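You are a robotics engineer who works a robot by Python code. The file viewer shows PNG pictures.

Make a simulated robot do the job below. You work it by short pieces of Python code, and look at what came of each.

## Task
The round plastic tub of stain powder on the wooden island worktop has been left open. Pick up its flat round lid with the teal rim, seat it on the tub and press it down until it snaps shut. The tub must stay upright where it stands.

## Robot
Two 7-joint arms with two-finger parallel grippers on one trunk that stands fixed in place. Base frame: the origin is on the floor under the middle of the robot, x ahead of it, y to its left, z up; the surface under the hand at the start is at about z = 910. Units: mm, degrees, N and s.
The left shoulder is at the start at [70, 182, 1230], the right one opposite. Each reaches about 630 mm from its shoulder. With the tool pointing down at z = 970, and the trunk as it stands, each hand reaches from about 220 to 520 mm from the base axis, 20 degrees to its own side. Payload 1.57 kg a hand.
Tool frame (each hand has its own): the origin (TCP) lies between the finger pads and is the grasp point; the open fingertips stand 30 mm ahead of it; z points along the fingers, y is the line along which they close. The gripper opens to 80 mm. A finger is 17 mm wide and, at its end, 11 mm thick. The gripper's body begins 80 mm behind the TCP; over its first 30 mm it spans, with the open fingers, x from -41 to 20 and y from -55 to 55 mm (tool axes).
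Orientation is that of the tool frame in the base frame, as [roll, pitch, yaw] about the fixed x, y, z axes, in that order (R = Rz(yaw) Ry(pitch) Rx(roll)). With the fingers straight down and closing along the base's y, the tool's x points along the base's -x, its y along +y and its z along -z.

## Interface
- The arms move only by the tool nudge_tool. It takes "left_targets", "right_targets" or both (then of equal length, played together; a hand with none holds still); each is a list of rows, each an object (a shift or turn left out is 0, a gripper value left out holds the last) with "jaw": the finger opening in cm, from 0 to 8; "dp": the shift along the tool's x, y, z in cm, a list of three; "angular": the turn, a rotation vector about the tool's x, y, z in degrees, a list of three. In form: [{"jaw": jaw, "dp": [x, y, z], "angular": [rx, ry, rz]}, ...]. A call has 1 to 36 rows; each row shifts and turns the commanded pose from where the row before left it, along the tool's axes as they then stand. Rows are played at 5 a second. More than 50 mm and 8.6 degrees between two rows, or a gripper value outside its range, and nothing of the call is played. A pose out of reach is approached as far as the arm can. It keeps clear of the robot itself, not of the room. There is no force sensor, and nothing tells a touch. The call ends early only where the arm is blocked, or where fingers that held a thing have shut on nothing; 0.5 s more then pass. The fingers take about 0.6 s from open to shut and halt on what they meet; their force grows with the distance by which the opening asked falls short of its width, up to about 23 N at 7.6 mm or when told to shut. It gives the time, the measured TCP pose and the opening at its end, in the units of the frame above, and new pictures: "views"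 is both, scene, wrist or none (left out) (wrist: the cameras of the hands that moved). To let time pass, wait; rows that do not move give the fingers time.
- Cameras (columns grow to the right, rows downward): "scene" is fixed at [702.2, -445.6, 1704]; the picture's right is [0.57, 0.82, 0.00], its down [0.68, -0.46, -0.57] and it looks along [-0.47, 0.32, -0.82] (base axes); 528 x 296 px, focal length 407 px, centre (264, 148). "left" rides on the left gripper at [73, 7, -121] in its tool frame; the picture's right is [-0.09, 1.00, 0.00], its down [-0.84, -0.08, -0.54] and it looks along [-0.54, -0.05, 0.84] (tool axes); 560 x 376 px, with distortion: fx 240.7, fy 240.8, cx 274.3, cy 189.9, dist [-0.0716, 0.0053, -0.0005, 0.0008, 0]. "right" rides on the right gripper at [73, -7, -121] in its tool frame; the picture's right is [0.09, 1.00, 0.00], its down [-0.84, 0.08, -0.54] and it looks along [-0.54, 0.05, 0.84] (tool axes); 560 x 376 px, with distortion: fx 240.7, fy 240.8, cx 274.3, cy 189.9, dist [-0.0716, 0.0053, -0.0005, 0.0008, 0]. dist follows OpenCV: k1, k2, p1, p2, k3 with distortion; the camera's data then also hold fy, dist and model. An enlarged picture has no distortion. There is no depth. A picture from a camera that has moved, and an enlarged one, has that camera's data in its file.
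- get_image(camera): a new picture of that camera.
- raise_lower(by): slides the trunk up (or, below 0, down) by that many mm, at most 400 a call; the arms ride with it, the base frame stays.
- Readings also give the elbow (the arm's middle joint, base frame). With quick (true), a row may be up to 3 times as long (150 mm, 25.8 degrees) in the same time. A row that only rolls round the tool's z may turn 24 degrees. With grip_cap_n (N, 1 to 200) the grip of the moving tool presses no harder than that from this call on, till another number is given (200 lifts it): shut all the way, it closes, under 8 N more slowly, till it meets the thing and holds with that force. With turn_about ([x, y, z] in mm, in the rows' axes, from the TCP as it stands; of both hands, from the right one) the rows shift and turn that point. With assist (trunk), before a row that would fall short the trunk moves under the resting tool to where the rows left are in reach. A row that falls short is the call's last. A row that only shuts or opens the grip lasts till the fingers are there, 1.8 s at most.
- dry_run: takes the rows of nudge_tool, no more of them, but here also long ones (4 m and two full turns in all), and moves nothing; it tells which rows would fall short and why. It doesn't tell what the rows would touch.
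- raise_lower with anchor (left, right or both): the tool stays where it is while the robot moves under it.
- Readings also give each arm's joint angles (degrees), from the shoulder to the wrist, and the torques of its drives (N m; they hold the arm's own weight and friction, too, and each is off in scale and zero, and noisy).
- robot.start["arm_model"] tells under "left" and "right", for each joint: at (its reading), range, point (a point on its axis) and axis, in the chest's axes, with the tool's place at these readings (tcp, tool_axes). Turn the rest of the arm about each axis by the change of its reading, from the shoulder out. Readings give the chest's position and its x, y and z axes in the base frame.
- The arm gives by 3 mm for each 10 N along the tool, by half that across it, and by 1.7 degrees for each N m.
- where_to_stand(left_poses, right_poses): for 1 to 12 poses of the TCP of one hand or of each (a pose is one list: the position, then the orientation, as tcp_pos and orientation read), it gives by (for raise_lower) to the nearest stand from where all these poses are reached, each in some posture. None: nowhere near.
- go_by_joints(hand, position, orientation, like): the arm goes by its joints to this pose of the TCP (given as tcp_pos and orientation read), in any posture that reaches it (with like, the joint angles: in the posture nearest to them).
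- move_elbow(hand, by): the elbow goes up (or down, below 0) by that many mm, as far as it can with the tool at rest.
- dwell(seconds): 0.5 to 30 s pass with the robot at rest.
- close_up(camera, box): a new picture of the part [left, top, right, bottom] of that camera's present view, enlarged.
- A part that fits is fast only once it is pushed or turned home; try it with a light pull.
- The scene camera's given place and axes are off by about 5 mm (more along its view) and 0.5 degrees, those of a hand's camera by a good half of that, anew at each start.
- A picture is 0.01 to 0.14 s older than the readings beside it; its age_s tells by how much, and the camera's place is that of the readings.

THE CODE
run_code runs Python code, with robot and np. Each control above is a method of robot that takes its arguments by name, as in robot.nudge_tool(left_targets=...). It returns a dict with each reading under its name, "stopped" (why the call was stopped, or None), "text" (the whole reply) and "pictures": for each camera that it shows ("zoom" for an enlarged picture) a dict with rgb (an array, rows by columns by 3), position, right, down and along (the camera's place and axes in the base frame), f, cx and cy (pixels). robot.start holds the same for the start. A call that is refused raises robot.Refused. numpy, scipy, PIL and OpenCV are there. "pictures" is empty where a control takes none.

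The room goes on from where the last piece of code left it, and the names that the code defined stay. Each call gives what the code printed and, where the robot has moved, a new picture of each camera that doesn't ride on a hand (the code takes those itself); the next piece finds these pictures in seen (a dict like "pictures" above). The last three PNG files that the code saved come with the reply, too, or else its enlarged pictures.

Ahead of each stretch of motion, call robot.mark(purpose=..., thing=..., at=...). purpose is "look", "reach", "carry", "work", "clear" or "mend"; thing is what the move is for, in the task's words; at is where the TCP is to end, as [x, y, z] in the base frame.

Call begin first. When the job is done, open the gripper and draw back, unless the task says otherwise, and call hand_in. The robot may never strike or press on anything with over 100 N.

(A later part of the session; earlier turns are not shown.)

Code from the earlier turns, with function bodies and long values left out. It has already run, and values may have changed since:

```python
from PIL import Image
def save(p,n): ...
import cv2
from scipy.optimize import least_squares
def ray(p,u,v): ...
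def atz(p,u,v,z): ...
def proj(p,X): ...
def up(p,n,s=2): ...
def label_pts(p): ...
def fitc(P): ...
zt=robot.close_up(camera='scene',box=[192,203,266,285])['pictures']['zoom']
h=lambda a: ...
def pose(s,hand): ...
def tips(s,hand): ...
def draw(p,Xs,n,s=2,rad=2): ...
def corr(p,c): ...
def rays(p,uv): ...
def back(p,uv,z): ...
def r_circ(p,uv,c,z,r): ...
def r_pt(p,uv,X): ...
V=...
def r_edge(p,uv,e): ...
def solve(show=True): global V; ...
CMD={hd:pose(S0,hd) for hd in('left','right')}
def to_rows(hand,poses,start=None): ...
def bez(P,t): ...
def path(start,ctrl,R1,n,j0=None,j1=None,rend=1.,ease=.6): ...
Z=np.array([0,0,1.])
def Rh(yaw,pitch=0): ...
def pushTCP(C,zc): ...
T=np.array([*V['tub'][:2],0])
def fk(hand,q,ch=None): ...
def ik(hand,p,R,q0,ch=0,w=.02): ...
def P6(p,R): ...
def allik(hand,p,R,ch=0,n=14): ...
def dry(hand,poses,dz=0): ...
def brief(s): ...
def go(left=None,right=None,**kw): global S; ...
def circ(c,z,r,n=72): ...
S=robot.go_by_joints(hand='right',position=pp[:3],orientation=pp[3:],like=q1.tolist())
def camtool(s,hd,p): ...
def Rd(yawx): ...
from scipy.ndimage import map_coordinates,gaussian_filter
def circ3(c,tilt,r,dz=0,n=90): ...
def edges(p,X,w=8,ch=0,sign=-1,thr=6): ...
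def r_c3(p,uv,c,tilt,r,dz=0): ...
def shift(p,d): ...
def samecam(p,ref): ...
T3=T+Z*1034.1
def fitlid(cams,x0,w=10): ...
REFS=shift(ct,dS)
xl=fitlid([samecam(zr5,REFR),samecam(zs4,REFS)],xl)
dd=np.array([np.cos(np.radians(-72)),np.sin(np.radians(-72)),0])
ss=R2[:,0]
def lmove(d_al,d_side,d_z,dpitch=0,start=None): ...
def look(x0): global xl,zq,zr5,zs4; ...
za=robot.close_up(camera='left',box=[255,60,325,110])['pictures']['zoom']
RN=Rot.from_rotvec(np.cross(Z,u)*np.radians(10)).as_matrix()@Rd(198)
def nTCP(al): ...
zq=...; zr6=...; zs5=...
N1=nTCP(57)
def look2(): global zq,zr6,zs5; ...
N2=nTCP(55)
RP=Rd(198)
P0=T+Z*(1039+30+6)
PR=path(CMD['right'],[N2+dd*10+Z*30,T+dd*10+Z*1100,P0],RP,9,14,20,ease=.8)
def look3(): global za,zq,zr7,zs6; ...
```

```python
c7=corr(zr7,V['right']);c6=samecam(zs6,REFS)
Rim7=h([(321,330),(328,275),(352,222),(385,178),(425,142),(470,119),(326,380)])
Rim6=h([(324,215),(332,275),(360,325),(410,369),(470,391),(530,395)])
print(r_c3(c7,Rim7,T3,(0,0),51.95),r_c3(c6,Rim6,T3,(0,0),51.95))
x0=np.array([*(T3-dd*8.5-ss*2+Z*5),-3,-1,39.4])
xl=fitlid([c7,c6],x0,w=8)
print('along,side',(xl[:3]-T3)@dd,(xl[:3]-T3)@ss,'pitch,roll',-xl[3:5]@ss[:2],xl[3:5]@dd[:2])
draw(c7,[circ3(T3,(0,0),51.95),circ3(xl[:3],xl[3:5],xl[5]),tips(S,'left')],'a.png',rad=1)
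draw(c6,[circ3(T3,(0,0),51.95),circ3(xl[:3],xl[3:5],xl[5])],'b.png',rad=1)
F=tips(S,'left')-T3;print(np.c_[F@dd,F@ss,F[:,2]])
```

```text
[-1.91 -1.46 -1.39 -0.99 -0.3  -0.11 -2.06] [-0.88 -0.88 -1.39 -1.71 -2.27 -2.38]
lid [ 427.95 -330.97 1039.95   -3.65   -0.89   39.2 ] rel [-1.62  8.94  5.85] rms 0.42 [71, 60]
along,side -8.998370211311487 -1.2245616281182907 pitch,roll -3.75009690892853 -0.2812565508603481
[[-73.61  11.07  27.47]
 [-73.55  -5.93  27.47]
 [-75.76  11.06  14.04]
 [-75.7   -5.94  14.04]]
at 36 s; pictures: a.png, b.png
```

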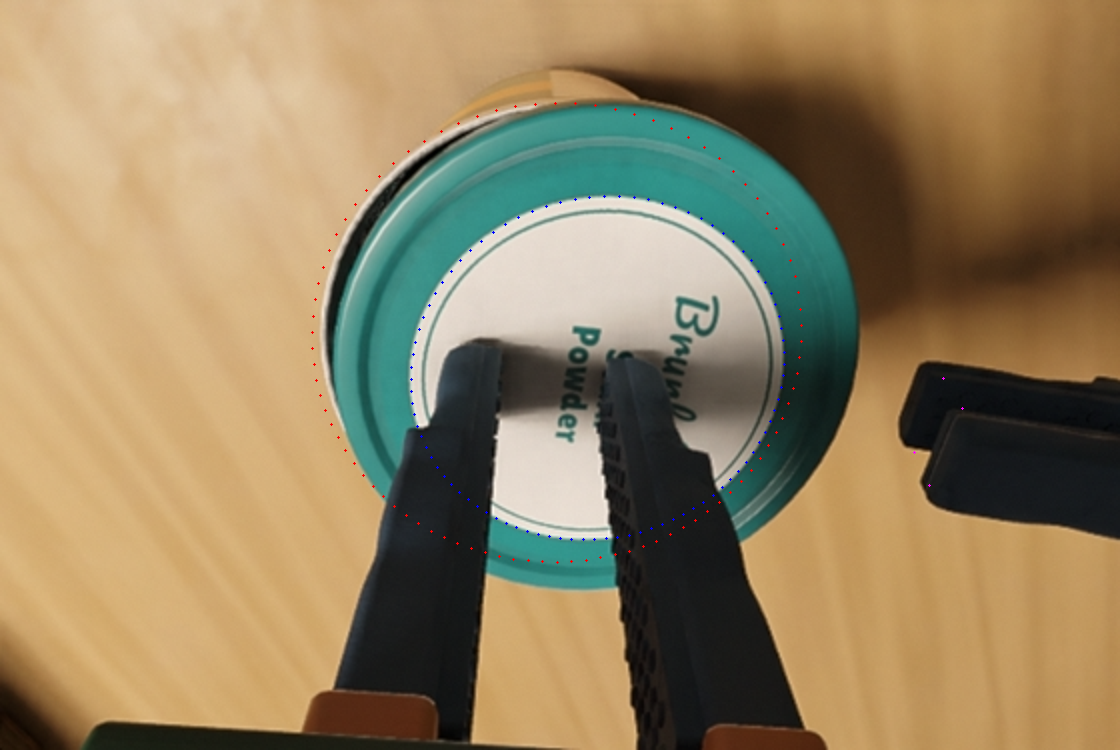

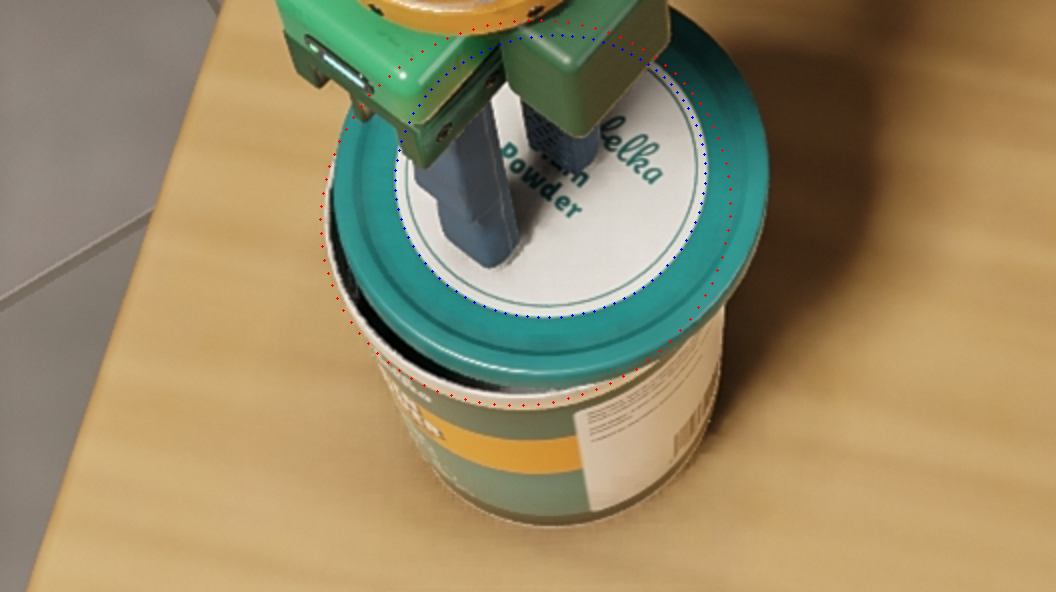

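```python
for c,P in((c7,Rim7),(c6,Rim6)):
    s=least_squares(lambda d:r_c3(c,P,T3+[*d,0],(0,0),51.95),[0,0]);print(s.x,s.x@dd[:2],s.x@ss[:2],s.fun)
zt2=robot.close_up(camera='scene',box=[192,203,266,285])['pictures']['zoom']
g=lambda p:cv2.cvtColor(p['rgb'],cv2.COLOR_RGB2GRAY).astype(np.float32)
def tubshift(p):
    M=np.eye(2,3,dtype=np.float32);M[:,2]=[225,232]
    cc,M=cv2.findTransformECC(g(zt)[232:280,225:330].copy(),g(p),M,cv2.MOTION_TRANSLATION)
    d=M[:,2]-[225,232];q=np.array([[280,255.]]);return (back(REFS,q+d,960)-back(REFS,q,960))[0],cc
d,cc=tubshift(zt2);print(d,cc,d@dd,d@ss)
up(zt2,'a.png')
```

```text
[-1.37  1.62] -1.9594630788262892 0.8039415944386479 [-0.02  0.16 -0.14 -0.13  0.16 -0.02 -0.01]
[-1.61  1.44] -1.8637922835545142 1.0864739921866244 [-0.44  0.19  0.18  0.27 -0.13 -0.26]
[-1.1   1.13  0.  ] 0.9947953166821143 -1.4114314611000205 0.6976148220957867
at 36 s; pictures: a.png
```

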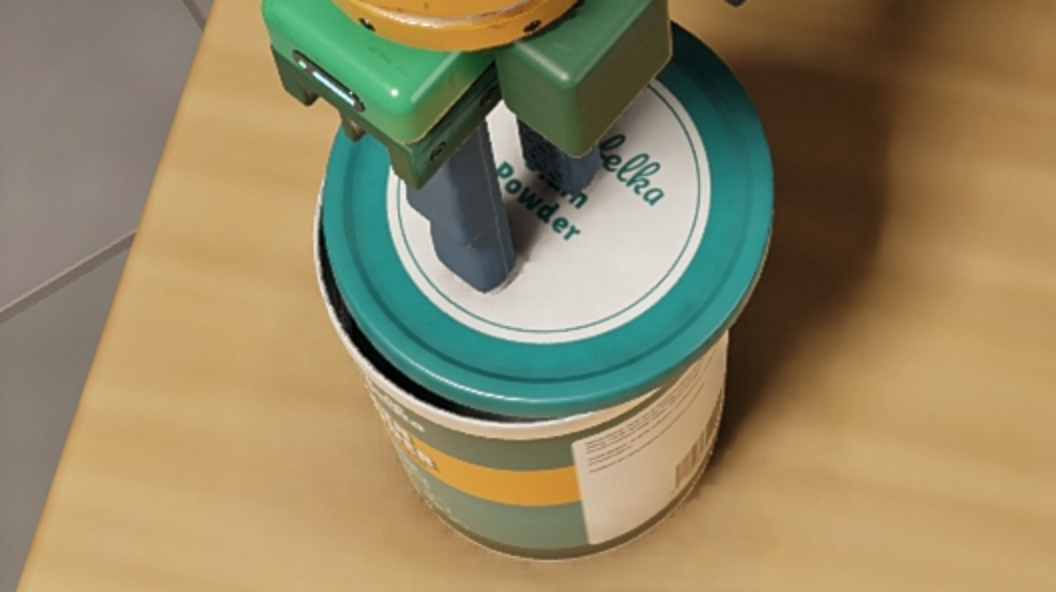

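```python
TN=T+np.array([-1.4,1.5,0]);TN3=TN+Z*1034.1
steps=[(2,-1.5,-4),(5,-3.3,-9),(8,-4.2,-11.7),(11,-4,-12),(13.5,-3.2,-12),(15.5,-2.5,-12),(17.2,-2,-12),(18.3,-1.6,-12)]
PL=[(*lmove(*s_),None) for s_ in steps]
P0=TN+Z*1078+[-1,.3,0]
PR=path(CMD['right'],[P0],RP,2);PR+=[PR[-1]]*(len(PL)-2)
robot.mark(purpose='mend',thing='lid',at=PL[-1][0].tolist())
go(left=PL,right=PR)
look3()
def meas(x0):
    global xl
    c7=corr(zr7,V['right']);c6=samecam(zs6,REFS)
    xl=fitlid([c7,c6],x0,w=8)
    zt2=robot.close_up(camera='scene',box=[192,203,266,285])['pictures']['zoom'];d,cc=tubshift(zt2)
    print('lid along,side',(xl[:3]-TN3)@dd,(xl[:3]-TN3)@ss,'pitch,roll',-xl[3:5]@ss[:2],xl[3:5]@dd[:2],'tub shift',d,cc)
    draw(c7,[circ3(TN3+Z*4.3,(0,0),39.4)],'a.png',rad=1);draw(c6,[circ3(TN3+Z*4.3,(0,0),39.4)],'b.png',rad=1);up(zq,'c.png')
meas([*(TN3+Z*4.5),0,0,39.4])
```

```text
left err [-3.57  1.57 -0.69] [-0.1  -0.03 -0.2 ]
right err [0.24 0.31 0.3 ] [ 0.19  0.06 -0.1 ]
left [402.4, -258.6, 1045.9] [-99.1, 0.0, -162.2] 13.6 q [47.9, -13.1, -68.3, 57.7, -94.2, 13.3, -137.5] tau [5.89, -3.32, 2.27, 3.0, 0.15, -0.57, -0.03] elbow [233.1, 113.2, 1099.8]
right [427.4, -337.8, 1078.3] [179.8, 0.0, -162.1] 20.2 q [97.0, 50.6, -85.4, 57.0, 88.3, -100.6, -11.6] tau [6.73, -0.5, 2.57, -0.11, -0.07, -0.03, -0.02] elbow [225.1, -338.8, 1251.1]
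t 38.7 stopped None [3.3, -1.9, 1231.3]
lid [ 429.4  -339.33 1038.77   -0.27    0.52   39.18] rel [-0.16  0.58  4.67] rms 0.16 [72, 66]
lid along,side 1.2567695384179307 -0.8953680916508004 pitch,roll -0.10043906931115826 -0.5760456222578215 tub shift [-1.1   0.87  0.  ] 0.9960930778325312
at 39 s; pictures: scene, a.png, b.png, c.png
```

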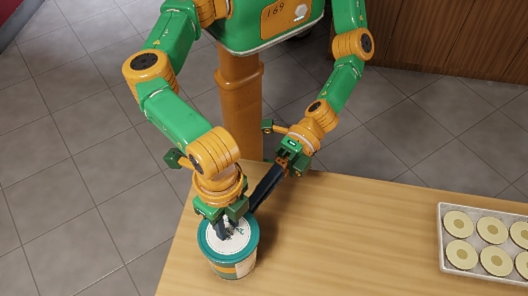

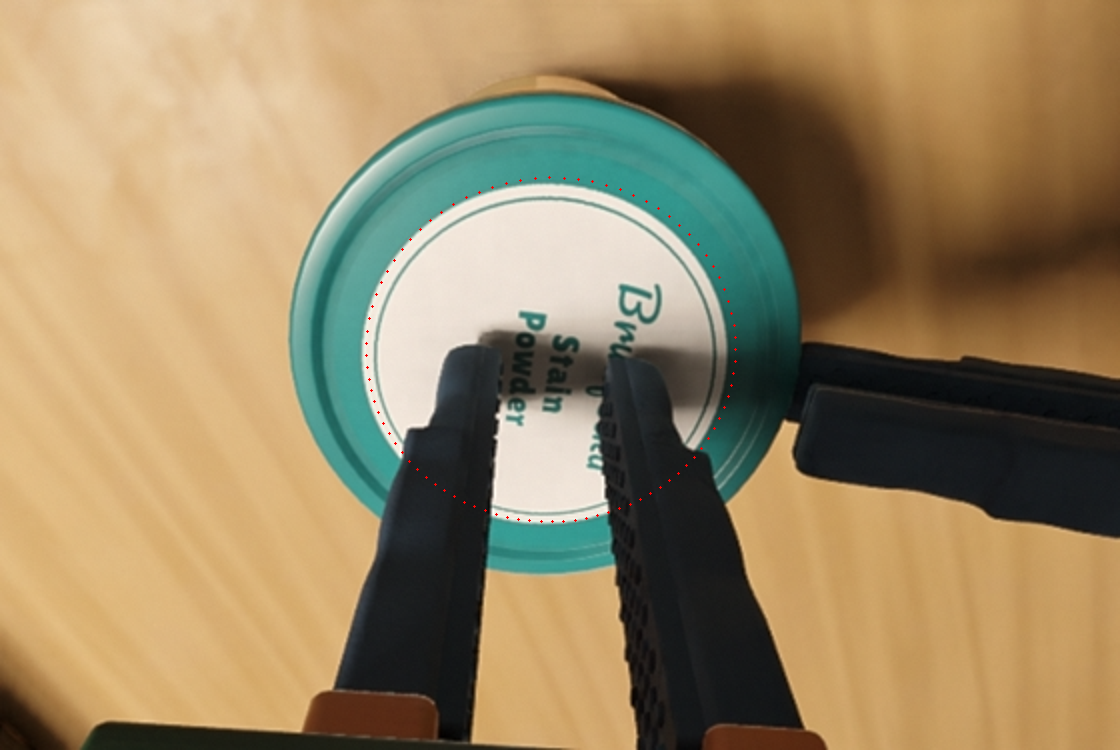

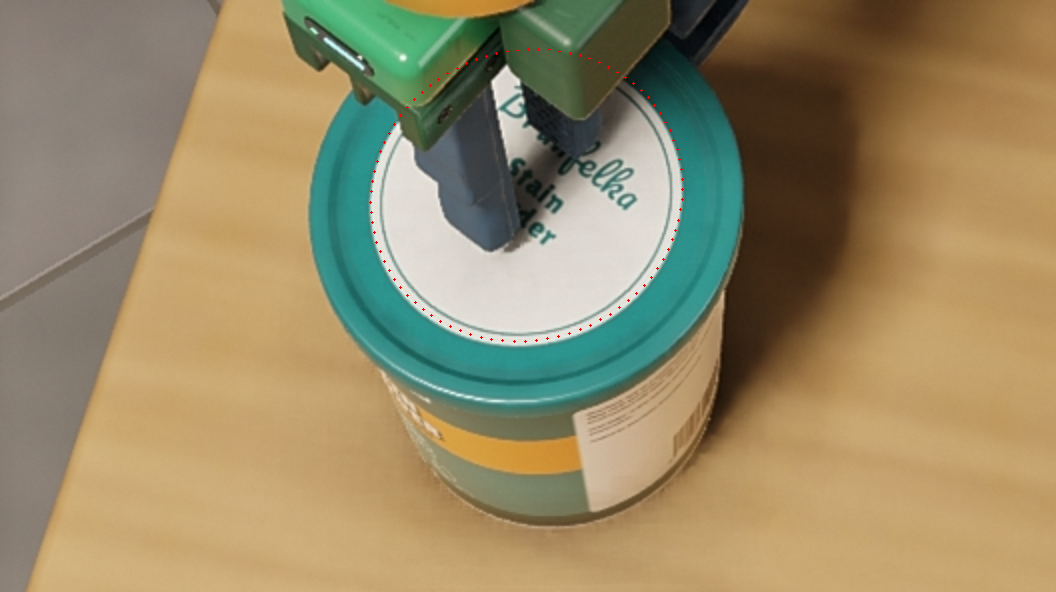

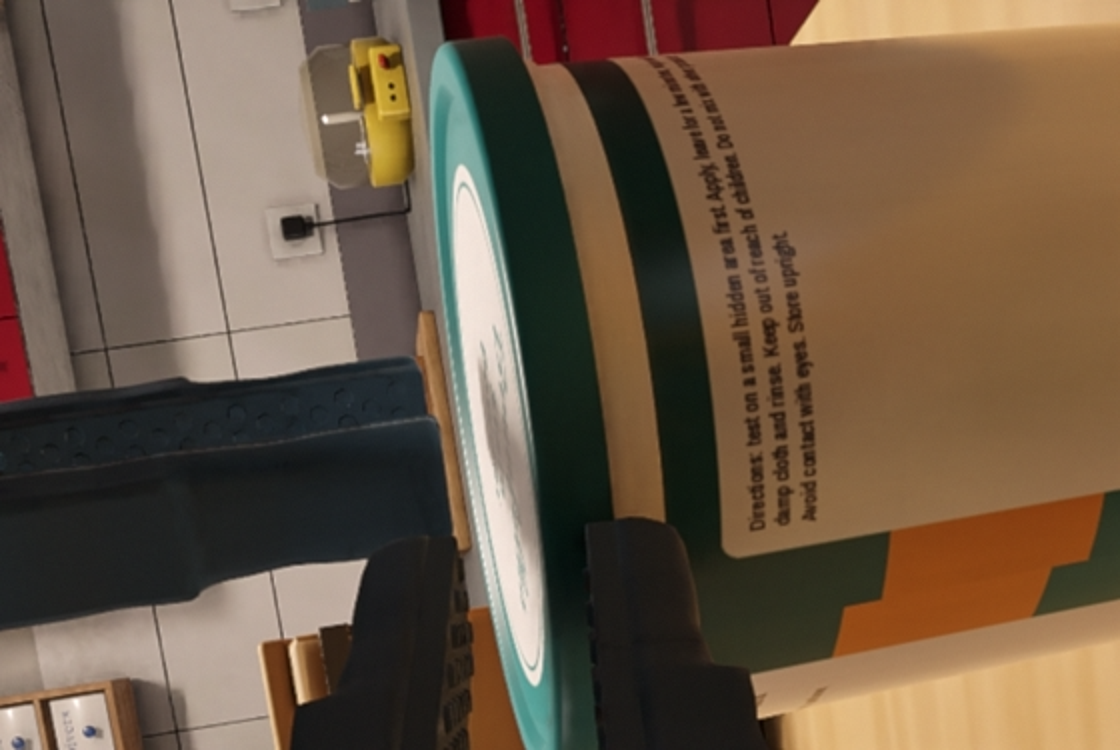

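```python
za_pre=robot.close_up(camera='left',box=[245,58,315,108])['pictures']['zoom']
TN=T+np.array([-.9,.9,0]);TN3=TN+Z*1034.1
P1=TN+Z*1058
robot.mark(purpose='work',thing='lid',at=P1.tolist())
PR=[(TN+Z*z,RP,None) for z in(1076,1072.5,1069.5,1067,1064.5,1062,1060,1058,1058)]
PL=[(*lmove(-3,0,0),None),(*lmove(-7,0,0),None)];PL+=[PL[-1]]*(len(PR)-2)
go(left=PL,right=PR)
look3();meas([*(TN3+Z*2),0,0,39.3])
za=robot.close_up(camera='left',box=[245,58,315,108])['pictures']['zoom']
Image.fromarray(np.hstack([za_pre['rgb'],za['rgb']])).save('a.png')
```

```text
left err [-5.4   3.21  2.51] [-0.13 -0.25 -0.2 ]
right err [-1.26 -0.29 11.  ] [ 0.03 -0.73 -0.1 ]
left [398.4, -250.3, 1049.1] [-99.0, 0.2, -162.2] 13.7 q [47.9, -10.9, -69.3, 60.7, -97.6, 13.0, -132.6] tau [6.18, -3.03, 2.64, 2.74, 0.14, -0.53, -0.05] elbow [232.4, 119.6, 1097.7]
right [427.4, -339.3, 1069.0] [-179.8, 0.7, -162.1] 20.3 q [95.0, 50.4, -85.2, 56.0, 87.7, -98.4, -12.4] tau [-4.92, -1.45, -2.39, 0.35, 1.38, -1.15, 0.03] elbow [227.0, -334.3, 1247.9]
t 40.8 stopped None [-0.6, -0.6, 1231.6]
lid [ 429.26 -339.44 1036.55   -2.54   -0.71   39.14] rel [-0.3   0.47  2.45] rms 0.45 [70, 65]
lid along,side 0.5931765703961535 -0.43995311654870134 pitch,roll -2.6359531551433655 -0.1127269083457216 tub shift [-1.17  0.91  0.  ] 0.9956334279341271
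at 41 s; pictures: scene, b.png, c.png, a.png
```

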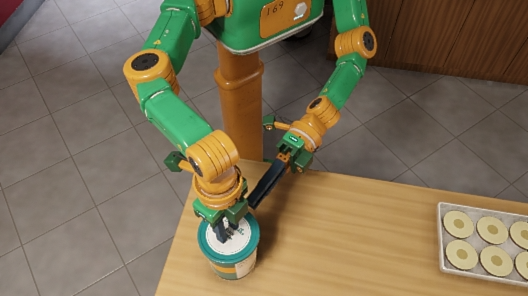

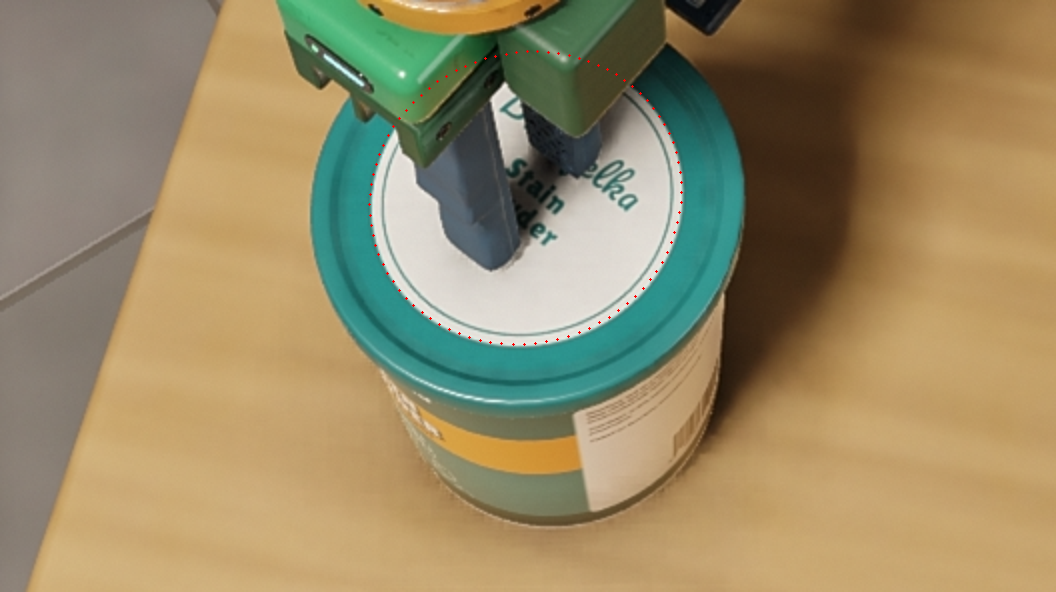

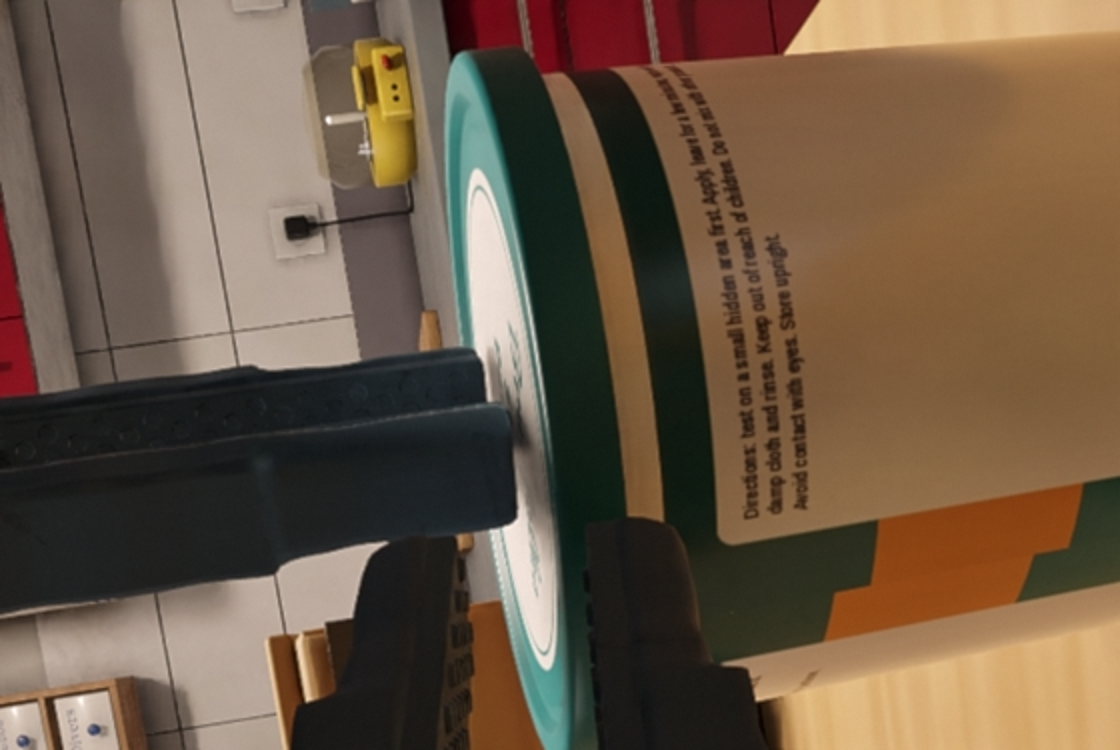

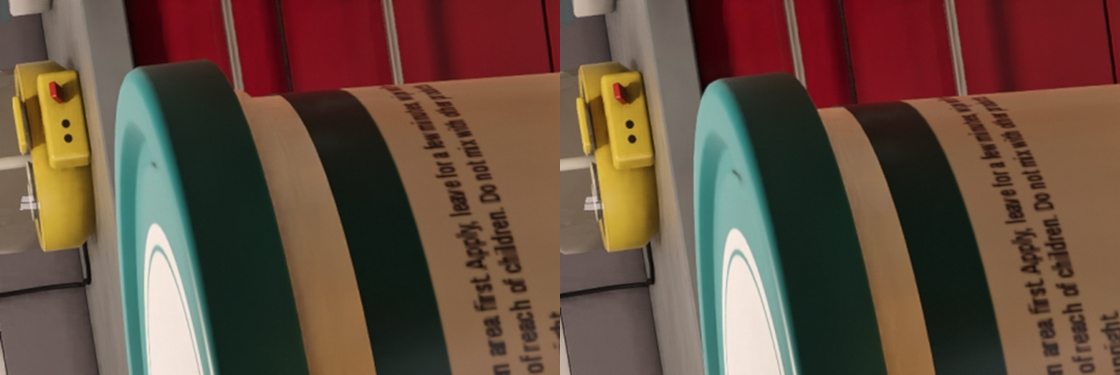

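```python
def band(zq,show=None):
    c=corr(zq,V['left']);im=gaussian_filter(zq['rgb'][...,0].astype(float),.6)
    uv=proj(c,circ3(TN3-Z*8,(0,0),51.3,n=720));X=circ3(TN3,(0,0),51.3,n=720)
    vis=((X-TN3)*(c['position']-X)).sum(1)>0;uv=uv[vis];uv=uv[np.argsort(uv[:,1])]
    A,B=[],[]
    for v in range(int(uv[0,1])+14,255,6):
        u0=int(np.interp(v,uv[:,1],uv[:,0]));row=im[v,u0-24:u0+24];gr=np.gradient(row)
        j=12+gr[12:-1].argmin();i=1+gr[1:j].argmax()
        sub=lambda k:k+.5*(gr[k-1]-gr[k+1])/(gr[k-1]-2*gr[k]+gr[k+1])
        A.append((u0-24+sub(i),v));B.append((u0-24+sub(j),v))
    A,B=np.array(A),np.array(B)
    def dist(cc,P,X):return np.min(np.linalg.norm(proj(cc,X)[None]-P[:,None],axis=2),axis=1)
    Xb=circ3(TN3-Z*10.5,(0,0),51.3,n=720)[vis]
    def res(d):
        q=proj(shift(c,d),Xb);q=q[np.argsort(q[:,1])];return np.r_[(np.interp(B[:,1],q[:,1],q[:,0])-B[:,0])/.2,d/2]
    s=least_squares(res,np.zeros(3),loss='soft_l1');c=shift(c,s.x)
    d=rays(c,A);o=c['position']-TN3;a_=(d[:,:2]**2).sum(1);b_=d[:,:2]@o[:2];t=(-b_-np.sqrt(b_**2-a_*(o[:2]@o[:2]-55.1**2)))/a_
    P=o+d*t[:,None]
    print('cam',s.x,'ang',np.degrees(np.arctan2(P@ss,-P@dd))[::5].round(),'skirt z',P[::5,2])
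    k=np.linalg.lstsq(np.c_[np.ones(len(P)),P@dd,P@ss],P[:,2],rcond=None)[0];print('centre z',k[0],'slope deg',np.degrees(k[1:]))
band(zq)
zq_p1,zs_p1,zr_p1=zq,zs6,zr7
zs7=robot.close_up(camera='scene',box=[197,240,263,282])['pictures']['zoom'];up(zs7,'a.png');zs7_p1=zs7
zc=robot.close_up(camera='left',box=[245,110,305,165])['pictures']['zoom'];up(zc,'b.png')
```

```text
cam [-3.14  3.09  0.76] ang [70. 57. 47. 38. 30. 23. 15.] skirt z [-4.89 -4.91 -4.91 -4.96 -4.94 -4.91 -4.93]
centre z -4.631343676699297 slope deg [ 0.27 -0.17]
at 41 s; pictures: a.png, b.png
```

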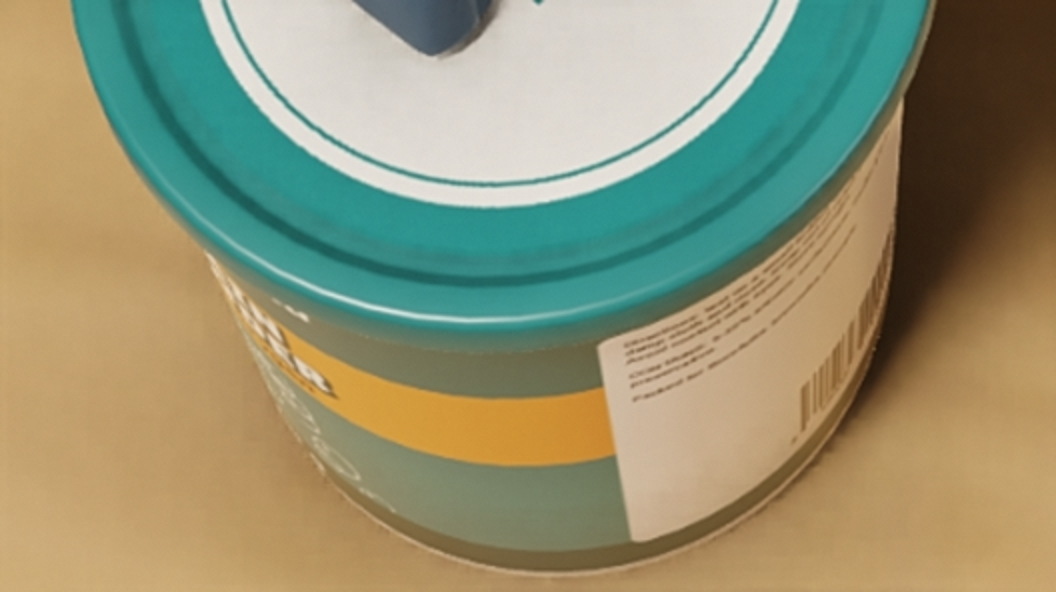

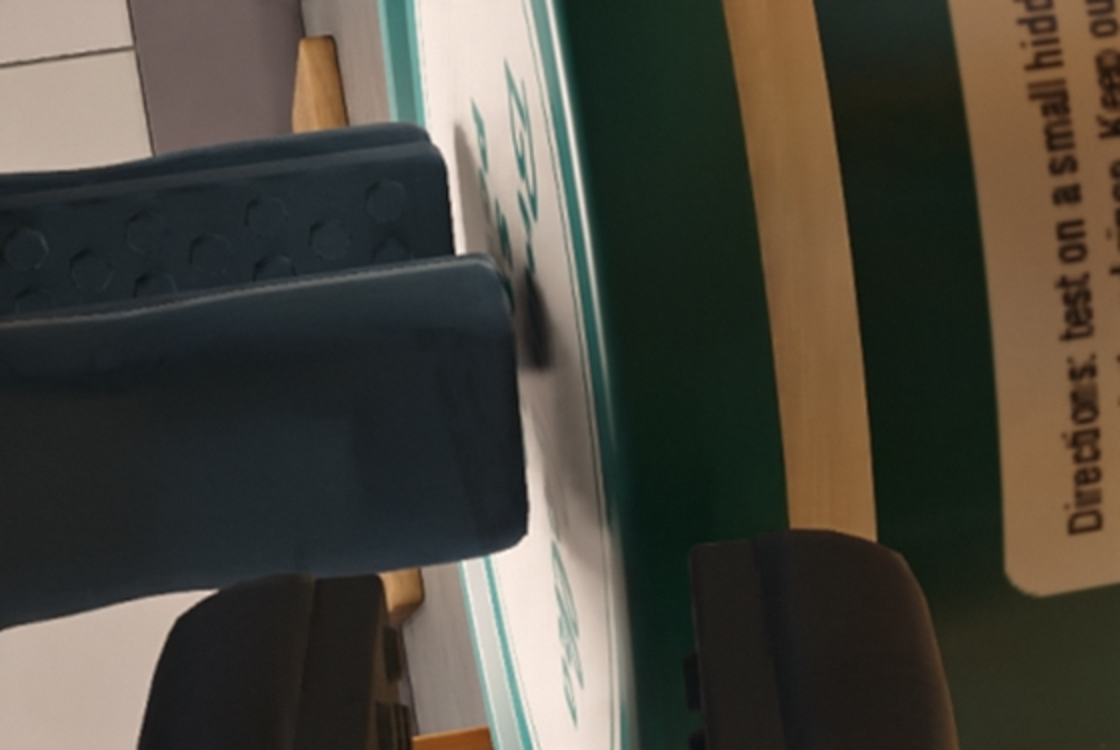

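```python
robot.mark(purpose='work',thing='lid',at=(TN+Z*1066).tolist())
go(right=[(TN+Z*z,RP,None) for z in(1055.5,1053.5,1052,1052)])
look3();band(zq)
zc=robot.close_up(camera='left',box=[245,110,305,165])['pictures']['zoom'];up(zc,'a.png')
```

```text
right err [ 1.14 -0.79 16.7 ] [-0.13 -0.88 -0.2 ]
left [400.0, -252.9, 1047.7] [-99.2, 0.0, -162.0] 13.7 q [48.0, -10.8, -69.3, 61.0, -98.2, 13.1, -131.9] tau [5.36, -2.56, 2.19, 3.03, 0.09, -0.67, 0.0] elbow [230.8, 120.4, 1092.1]
right [429.8, -339.8, 1068.7] [-179.6, 0.8, -162.2] 20.3 q [95.2, 50.6, -84.7, 56.7, 87.4, -98.7, -12.0] tau [3.81, -0.08, 1.65, 0.19, 0.27, -0.2, 0.03] elbow [225.7, -337.3, 1248.2]
t 41.8 stopped stopped in row 4 (right hand): the arm was blocked; the commanded pose is now the measured one [2.5, -1.3, 1231.8]
cam [-4.58  6.3   1.1 ] ang [70. 57. 47. 38. 30. 22. 15.  7.] skirt z [-4.76 -4.79 -4.78 -4.79 -4.79 -4.83 -4.78 -4.77]
centre z -4.457749581441457 slope deg [ 0.3  -0.19]
at 42 s; pictures: scene, b.png, c.png, a.png
```

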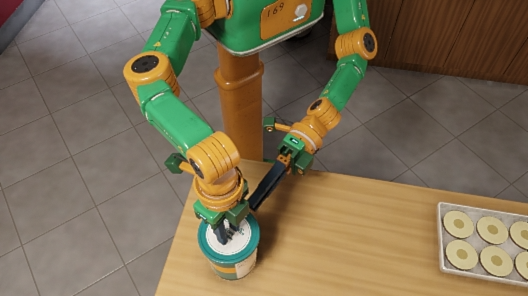

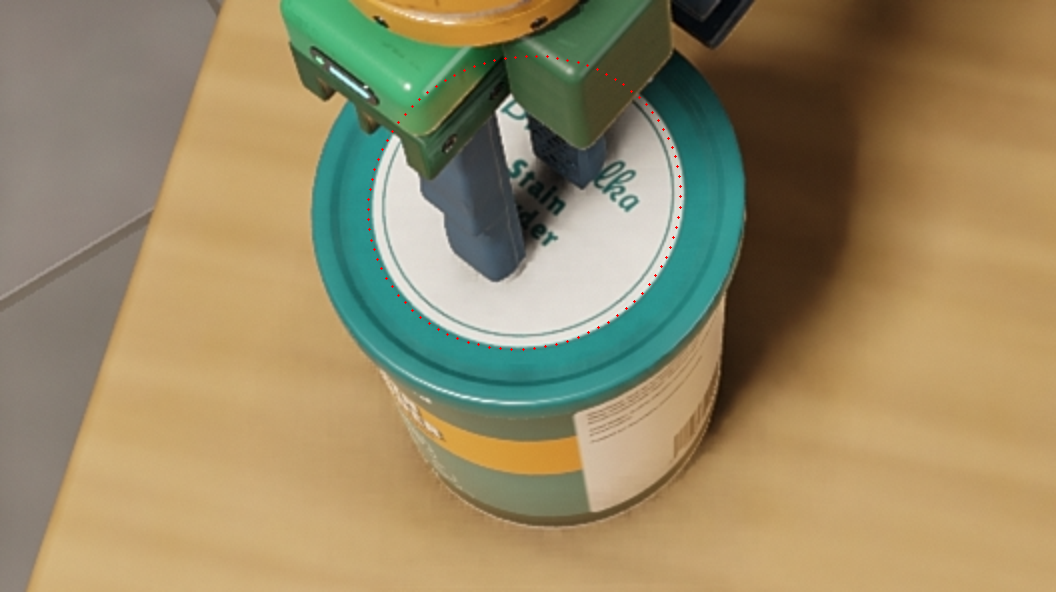

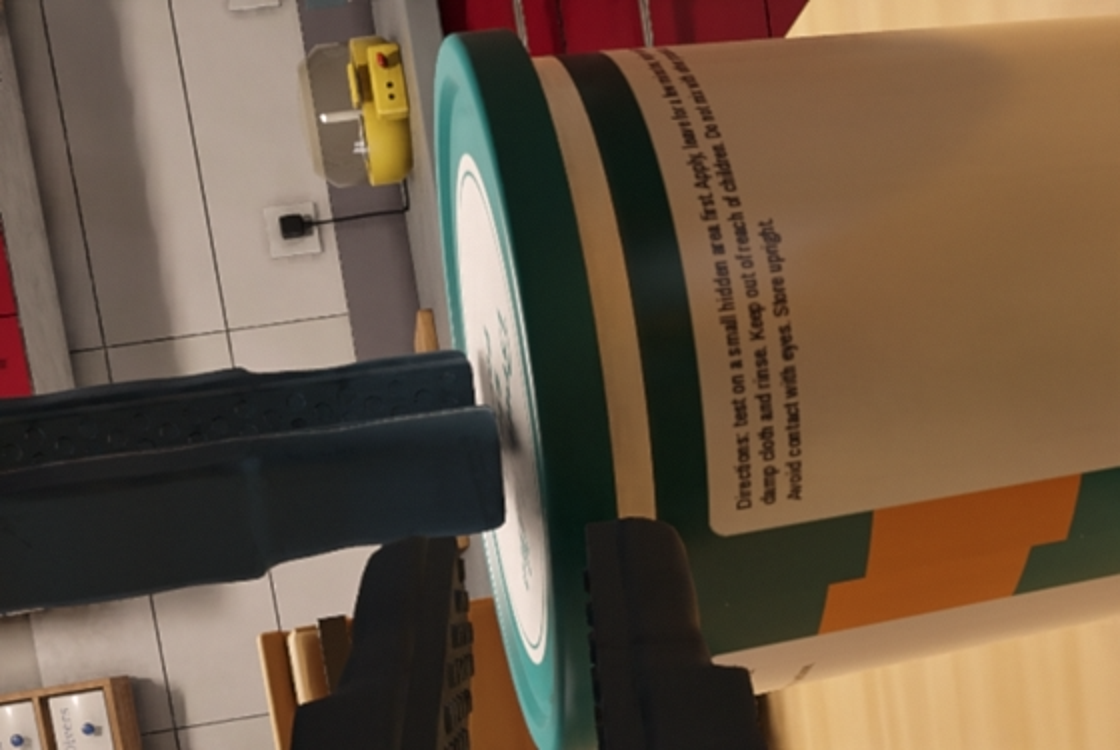

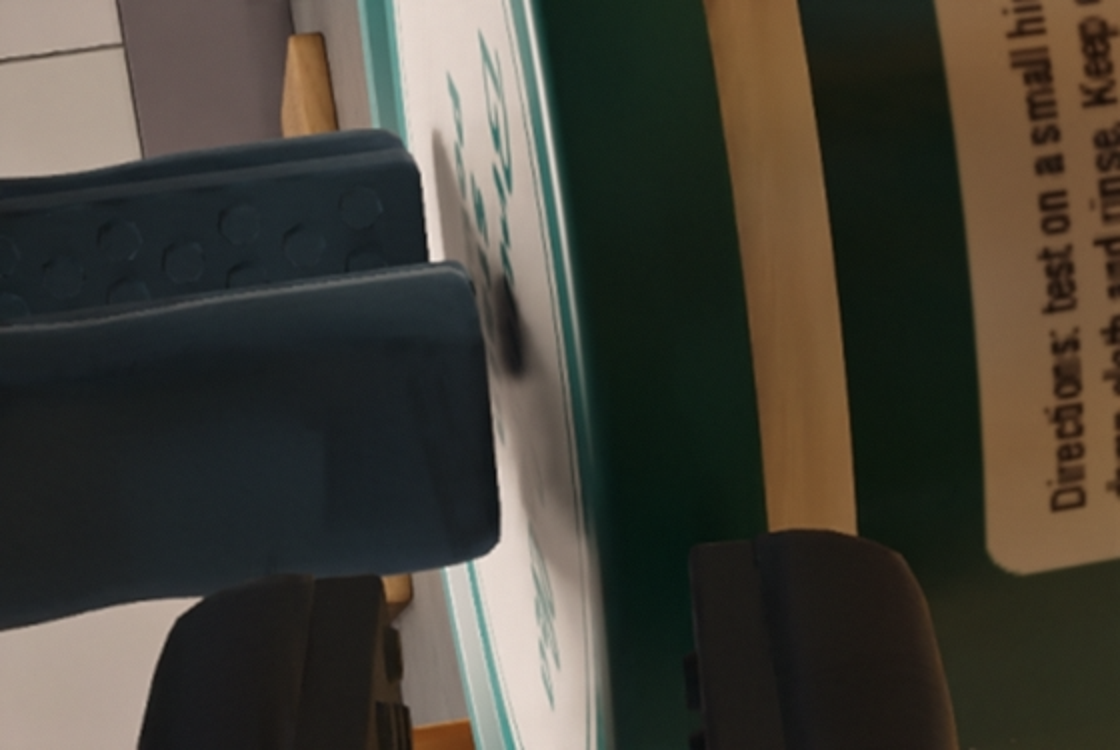

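```python
CMD['right']=pose(S,'right');p0,R0=CMD['right']
PR=[(p0+Z*z,R0,j) for z,j in((4,20),(12,20),(24,35),(36,55),(45,75),(49,80),(50,80))]
PL=[(*lmove(a_,0,z_),18) for a_,z_ in((0,-2.5),(.3,-5.5),(1.5,-7),(3.5,-7.3),(5.5,-7.3),(7,-7.3),(7.8,-7.3))]
robot.mark(purpose='reach',thing='lid',at=PL[-1][0].tolist())
go(left=PL,right=PR)
look3();band(zq);zq_b=zq
zc=robot.close_up(camera='left',box=[240,115,310,175])['pictures']['zoom'];up(zc,'b.png');zc_b=zc
zt_b=robot.close_up(camera='scene',box=[192,203,266,285])['pictures']['zoom'];zr_b=zr7
up(zr7,'a.png')
```

```text
left err [-3.21  0.63  1.71] [-0.03  0.1  -0.1 ]
right err [ 0.7 -1.6 -1.5] [0.25 0.19 0.2 ]
left [403.0, -260.3, 1041.0] [-99.2, -0.1, -162.1] 17.7 q [46.4, -14.3, -66.3, 55.2, -88.9, 14.2, -145.8] tau [5.3, -3.29, 2.33, 2.79, 0.16, -0.38, 0.01] elbow [228.7, 106.2, 1096.1]
right [430.5, -341.4, 1117.2] [-179.9, 0.7, -162.0] 79.7 q [102.4, 47.0, -83.1, 50.0, 86.3, -106.8, -14.9] tau [6.7, -0.18, 2.12, 0.55, -0.06, -0.02, 0.04] elbow [231.9, -325.1, 1270.6]
t 43.7 stopped None [3.2, -2.6, 1232.0]
cam [-2.62  3.6   0.28] ang [69. 57. 47. 39. 32. 24. 17.] skirt z [-4.8  -4.79 -4.81 -4.82 -4.82 -4.83 -4.83]
centre z -4.614373135903281 slope deg [ 0.21 -0.09]
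at 44 s; pictures: scene, c.png, b.png, a.png
```

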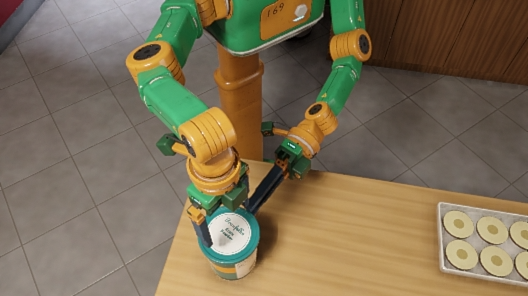

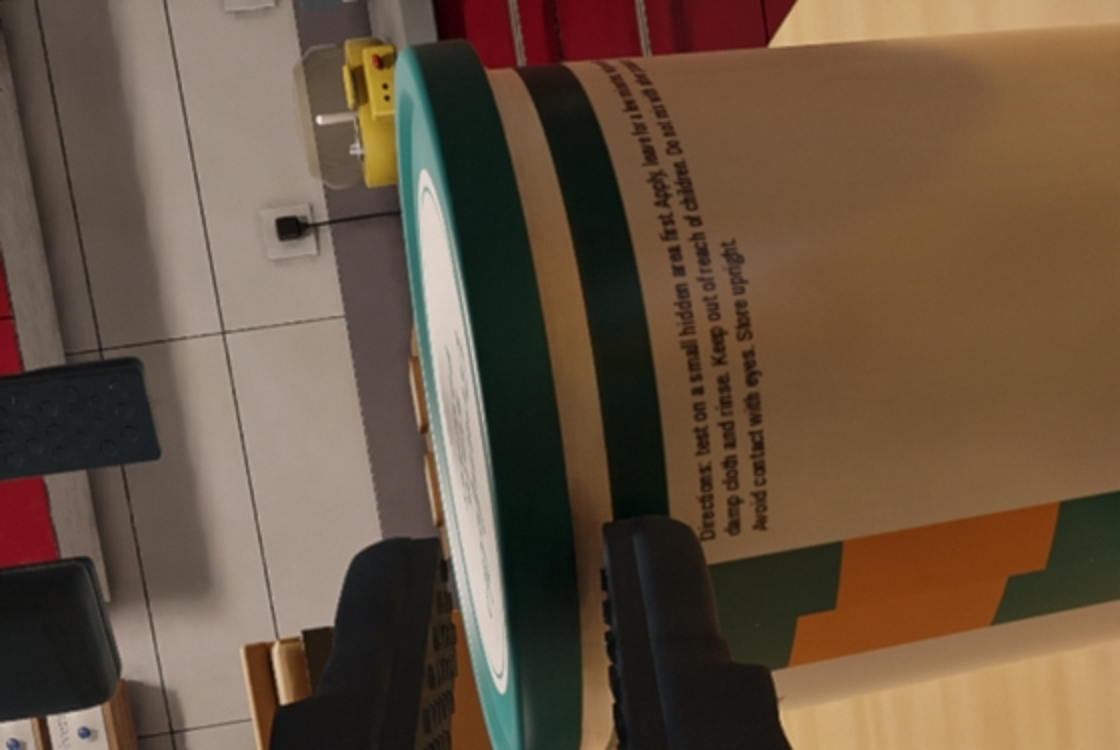

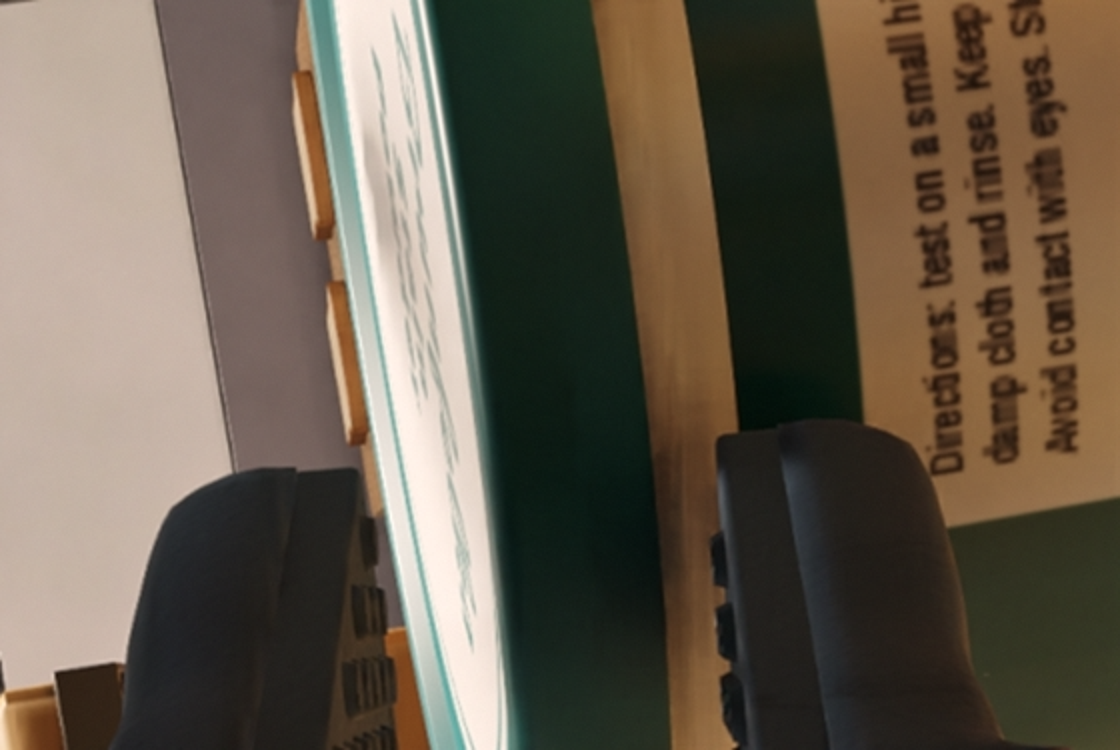

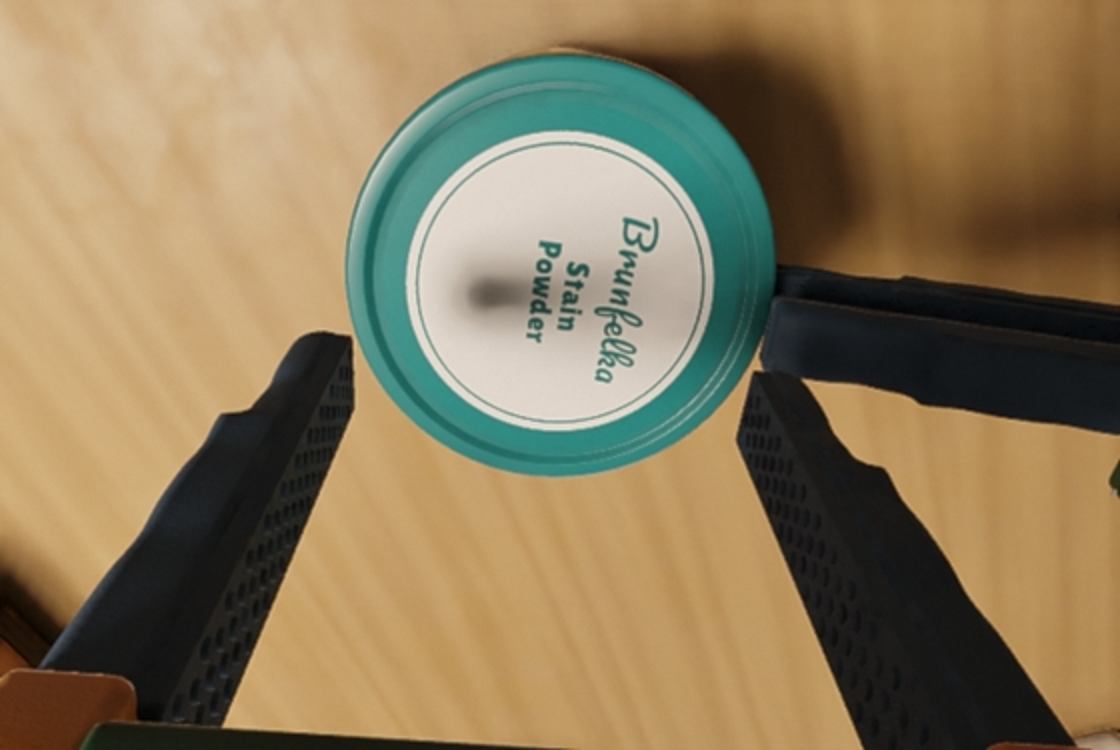

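```python
PL=[(*lmove(a_,0,z_),None) for a_,z_ in((.2,2),(.6,3.8),(1.4,5.3))]
robot.mark(purpose='work',thing='lid',at=PL[-1][0].tolist())
go(left=PL)
look3();band(zq)
zc=robot.close_up(camera='left',box=[240,115,310,175])['pictures']['zoom'];up(zc,'b.png')
zt_c=robot.close_up(camera='scene',box=[192,203,266,285])['pictures']['zoom']
print(tubshift(zt_b),tubshift(zt_c))
up(zr7,'a.png')
```

```text
left err [-3.45  0.06  0.41] [ 0.1   0.03 -0.2 ]
left [403.2, -262.2, 1045.0] [-99.3, 0.0, -162.2] 18.1 q [47.9, -14.0, -67.8, 55.9, -91.2, 13.7, -141.1] tau [6.68, -3.2, 2.55, 3.94, 0.15, -0.77, 0.0] elbow [230.3, 108.0, 1100.0]
right [431.8, -341.6, 1117.1] [180.0, 0.7, -162.0] 79.7 q [102.4, 46.9, -83.1, 49.7, 86.2, -106.8, -15.2] tau [7.28, -0.31, 2.41, 0.62, -0.07, -0.06, 0.04] elbow [228.3, -329.4, 1269.5]
t 44.5 stopped None [3.6, -2.9, 1232.0]
cam [-6.37 11.47  0.32] ang [70. 56. 47. 38. 30. 23. 15.  8.] skirt z [-4.63 -4.6  -4.56 -4.53 -4.51 -4.48 -4.48 -4.56]
centre z -4.880873447528465 slope deg [-0.39  0.08]
(array([-0.95,  0.97,  0.  ]), 0.9948031787865683) (array([-0.83,  0.29,  0.  ]), 0.987844584177949)
at 45 s; pictures: scene, c.png, b.png, a.png
```

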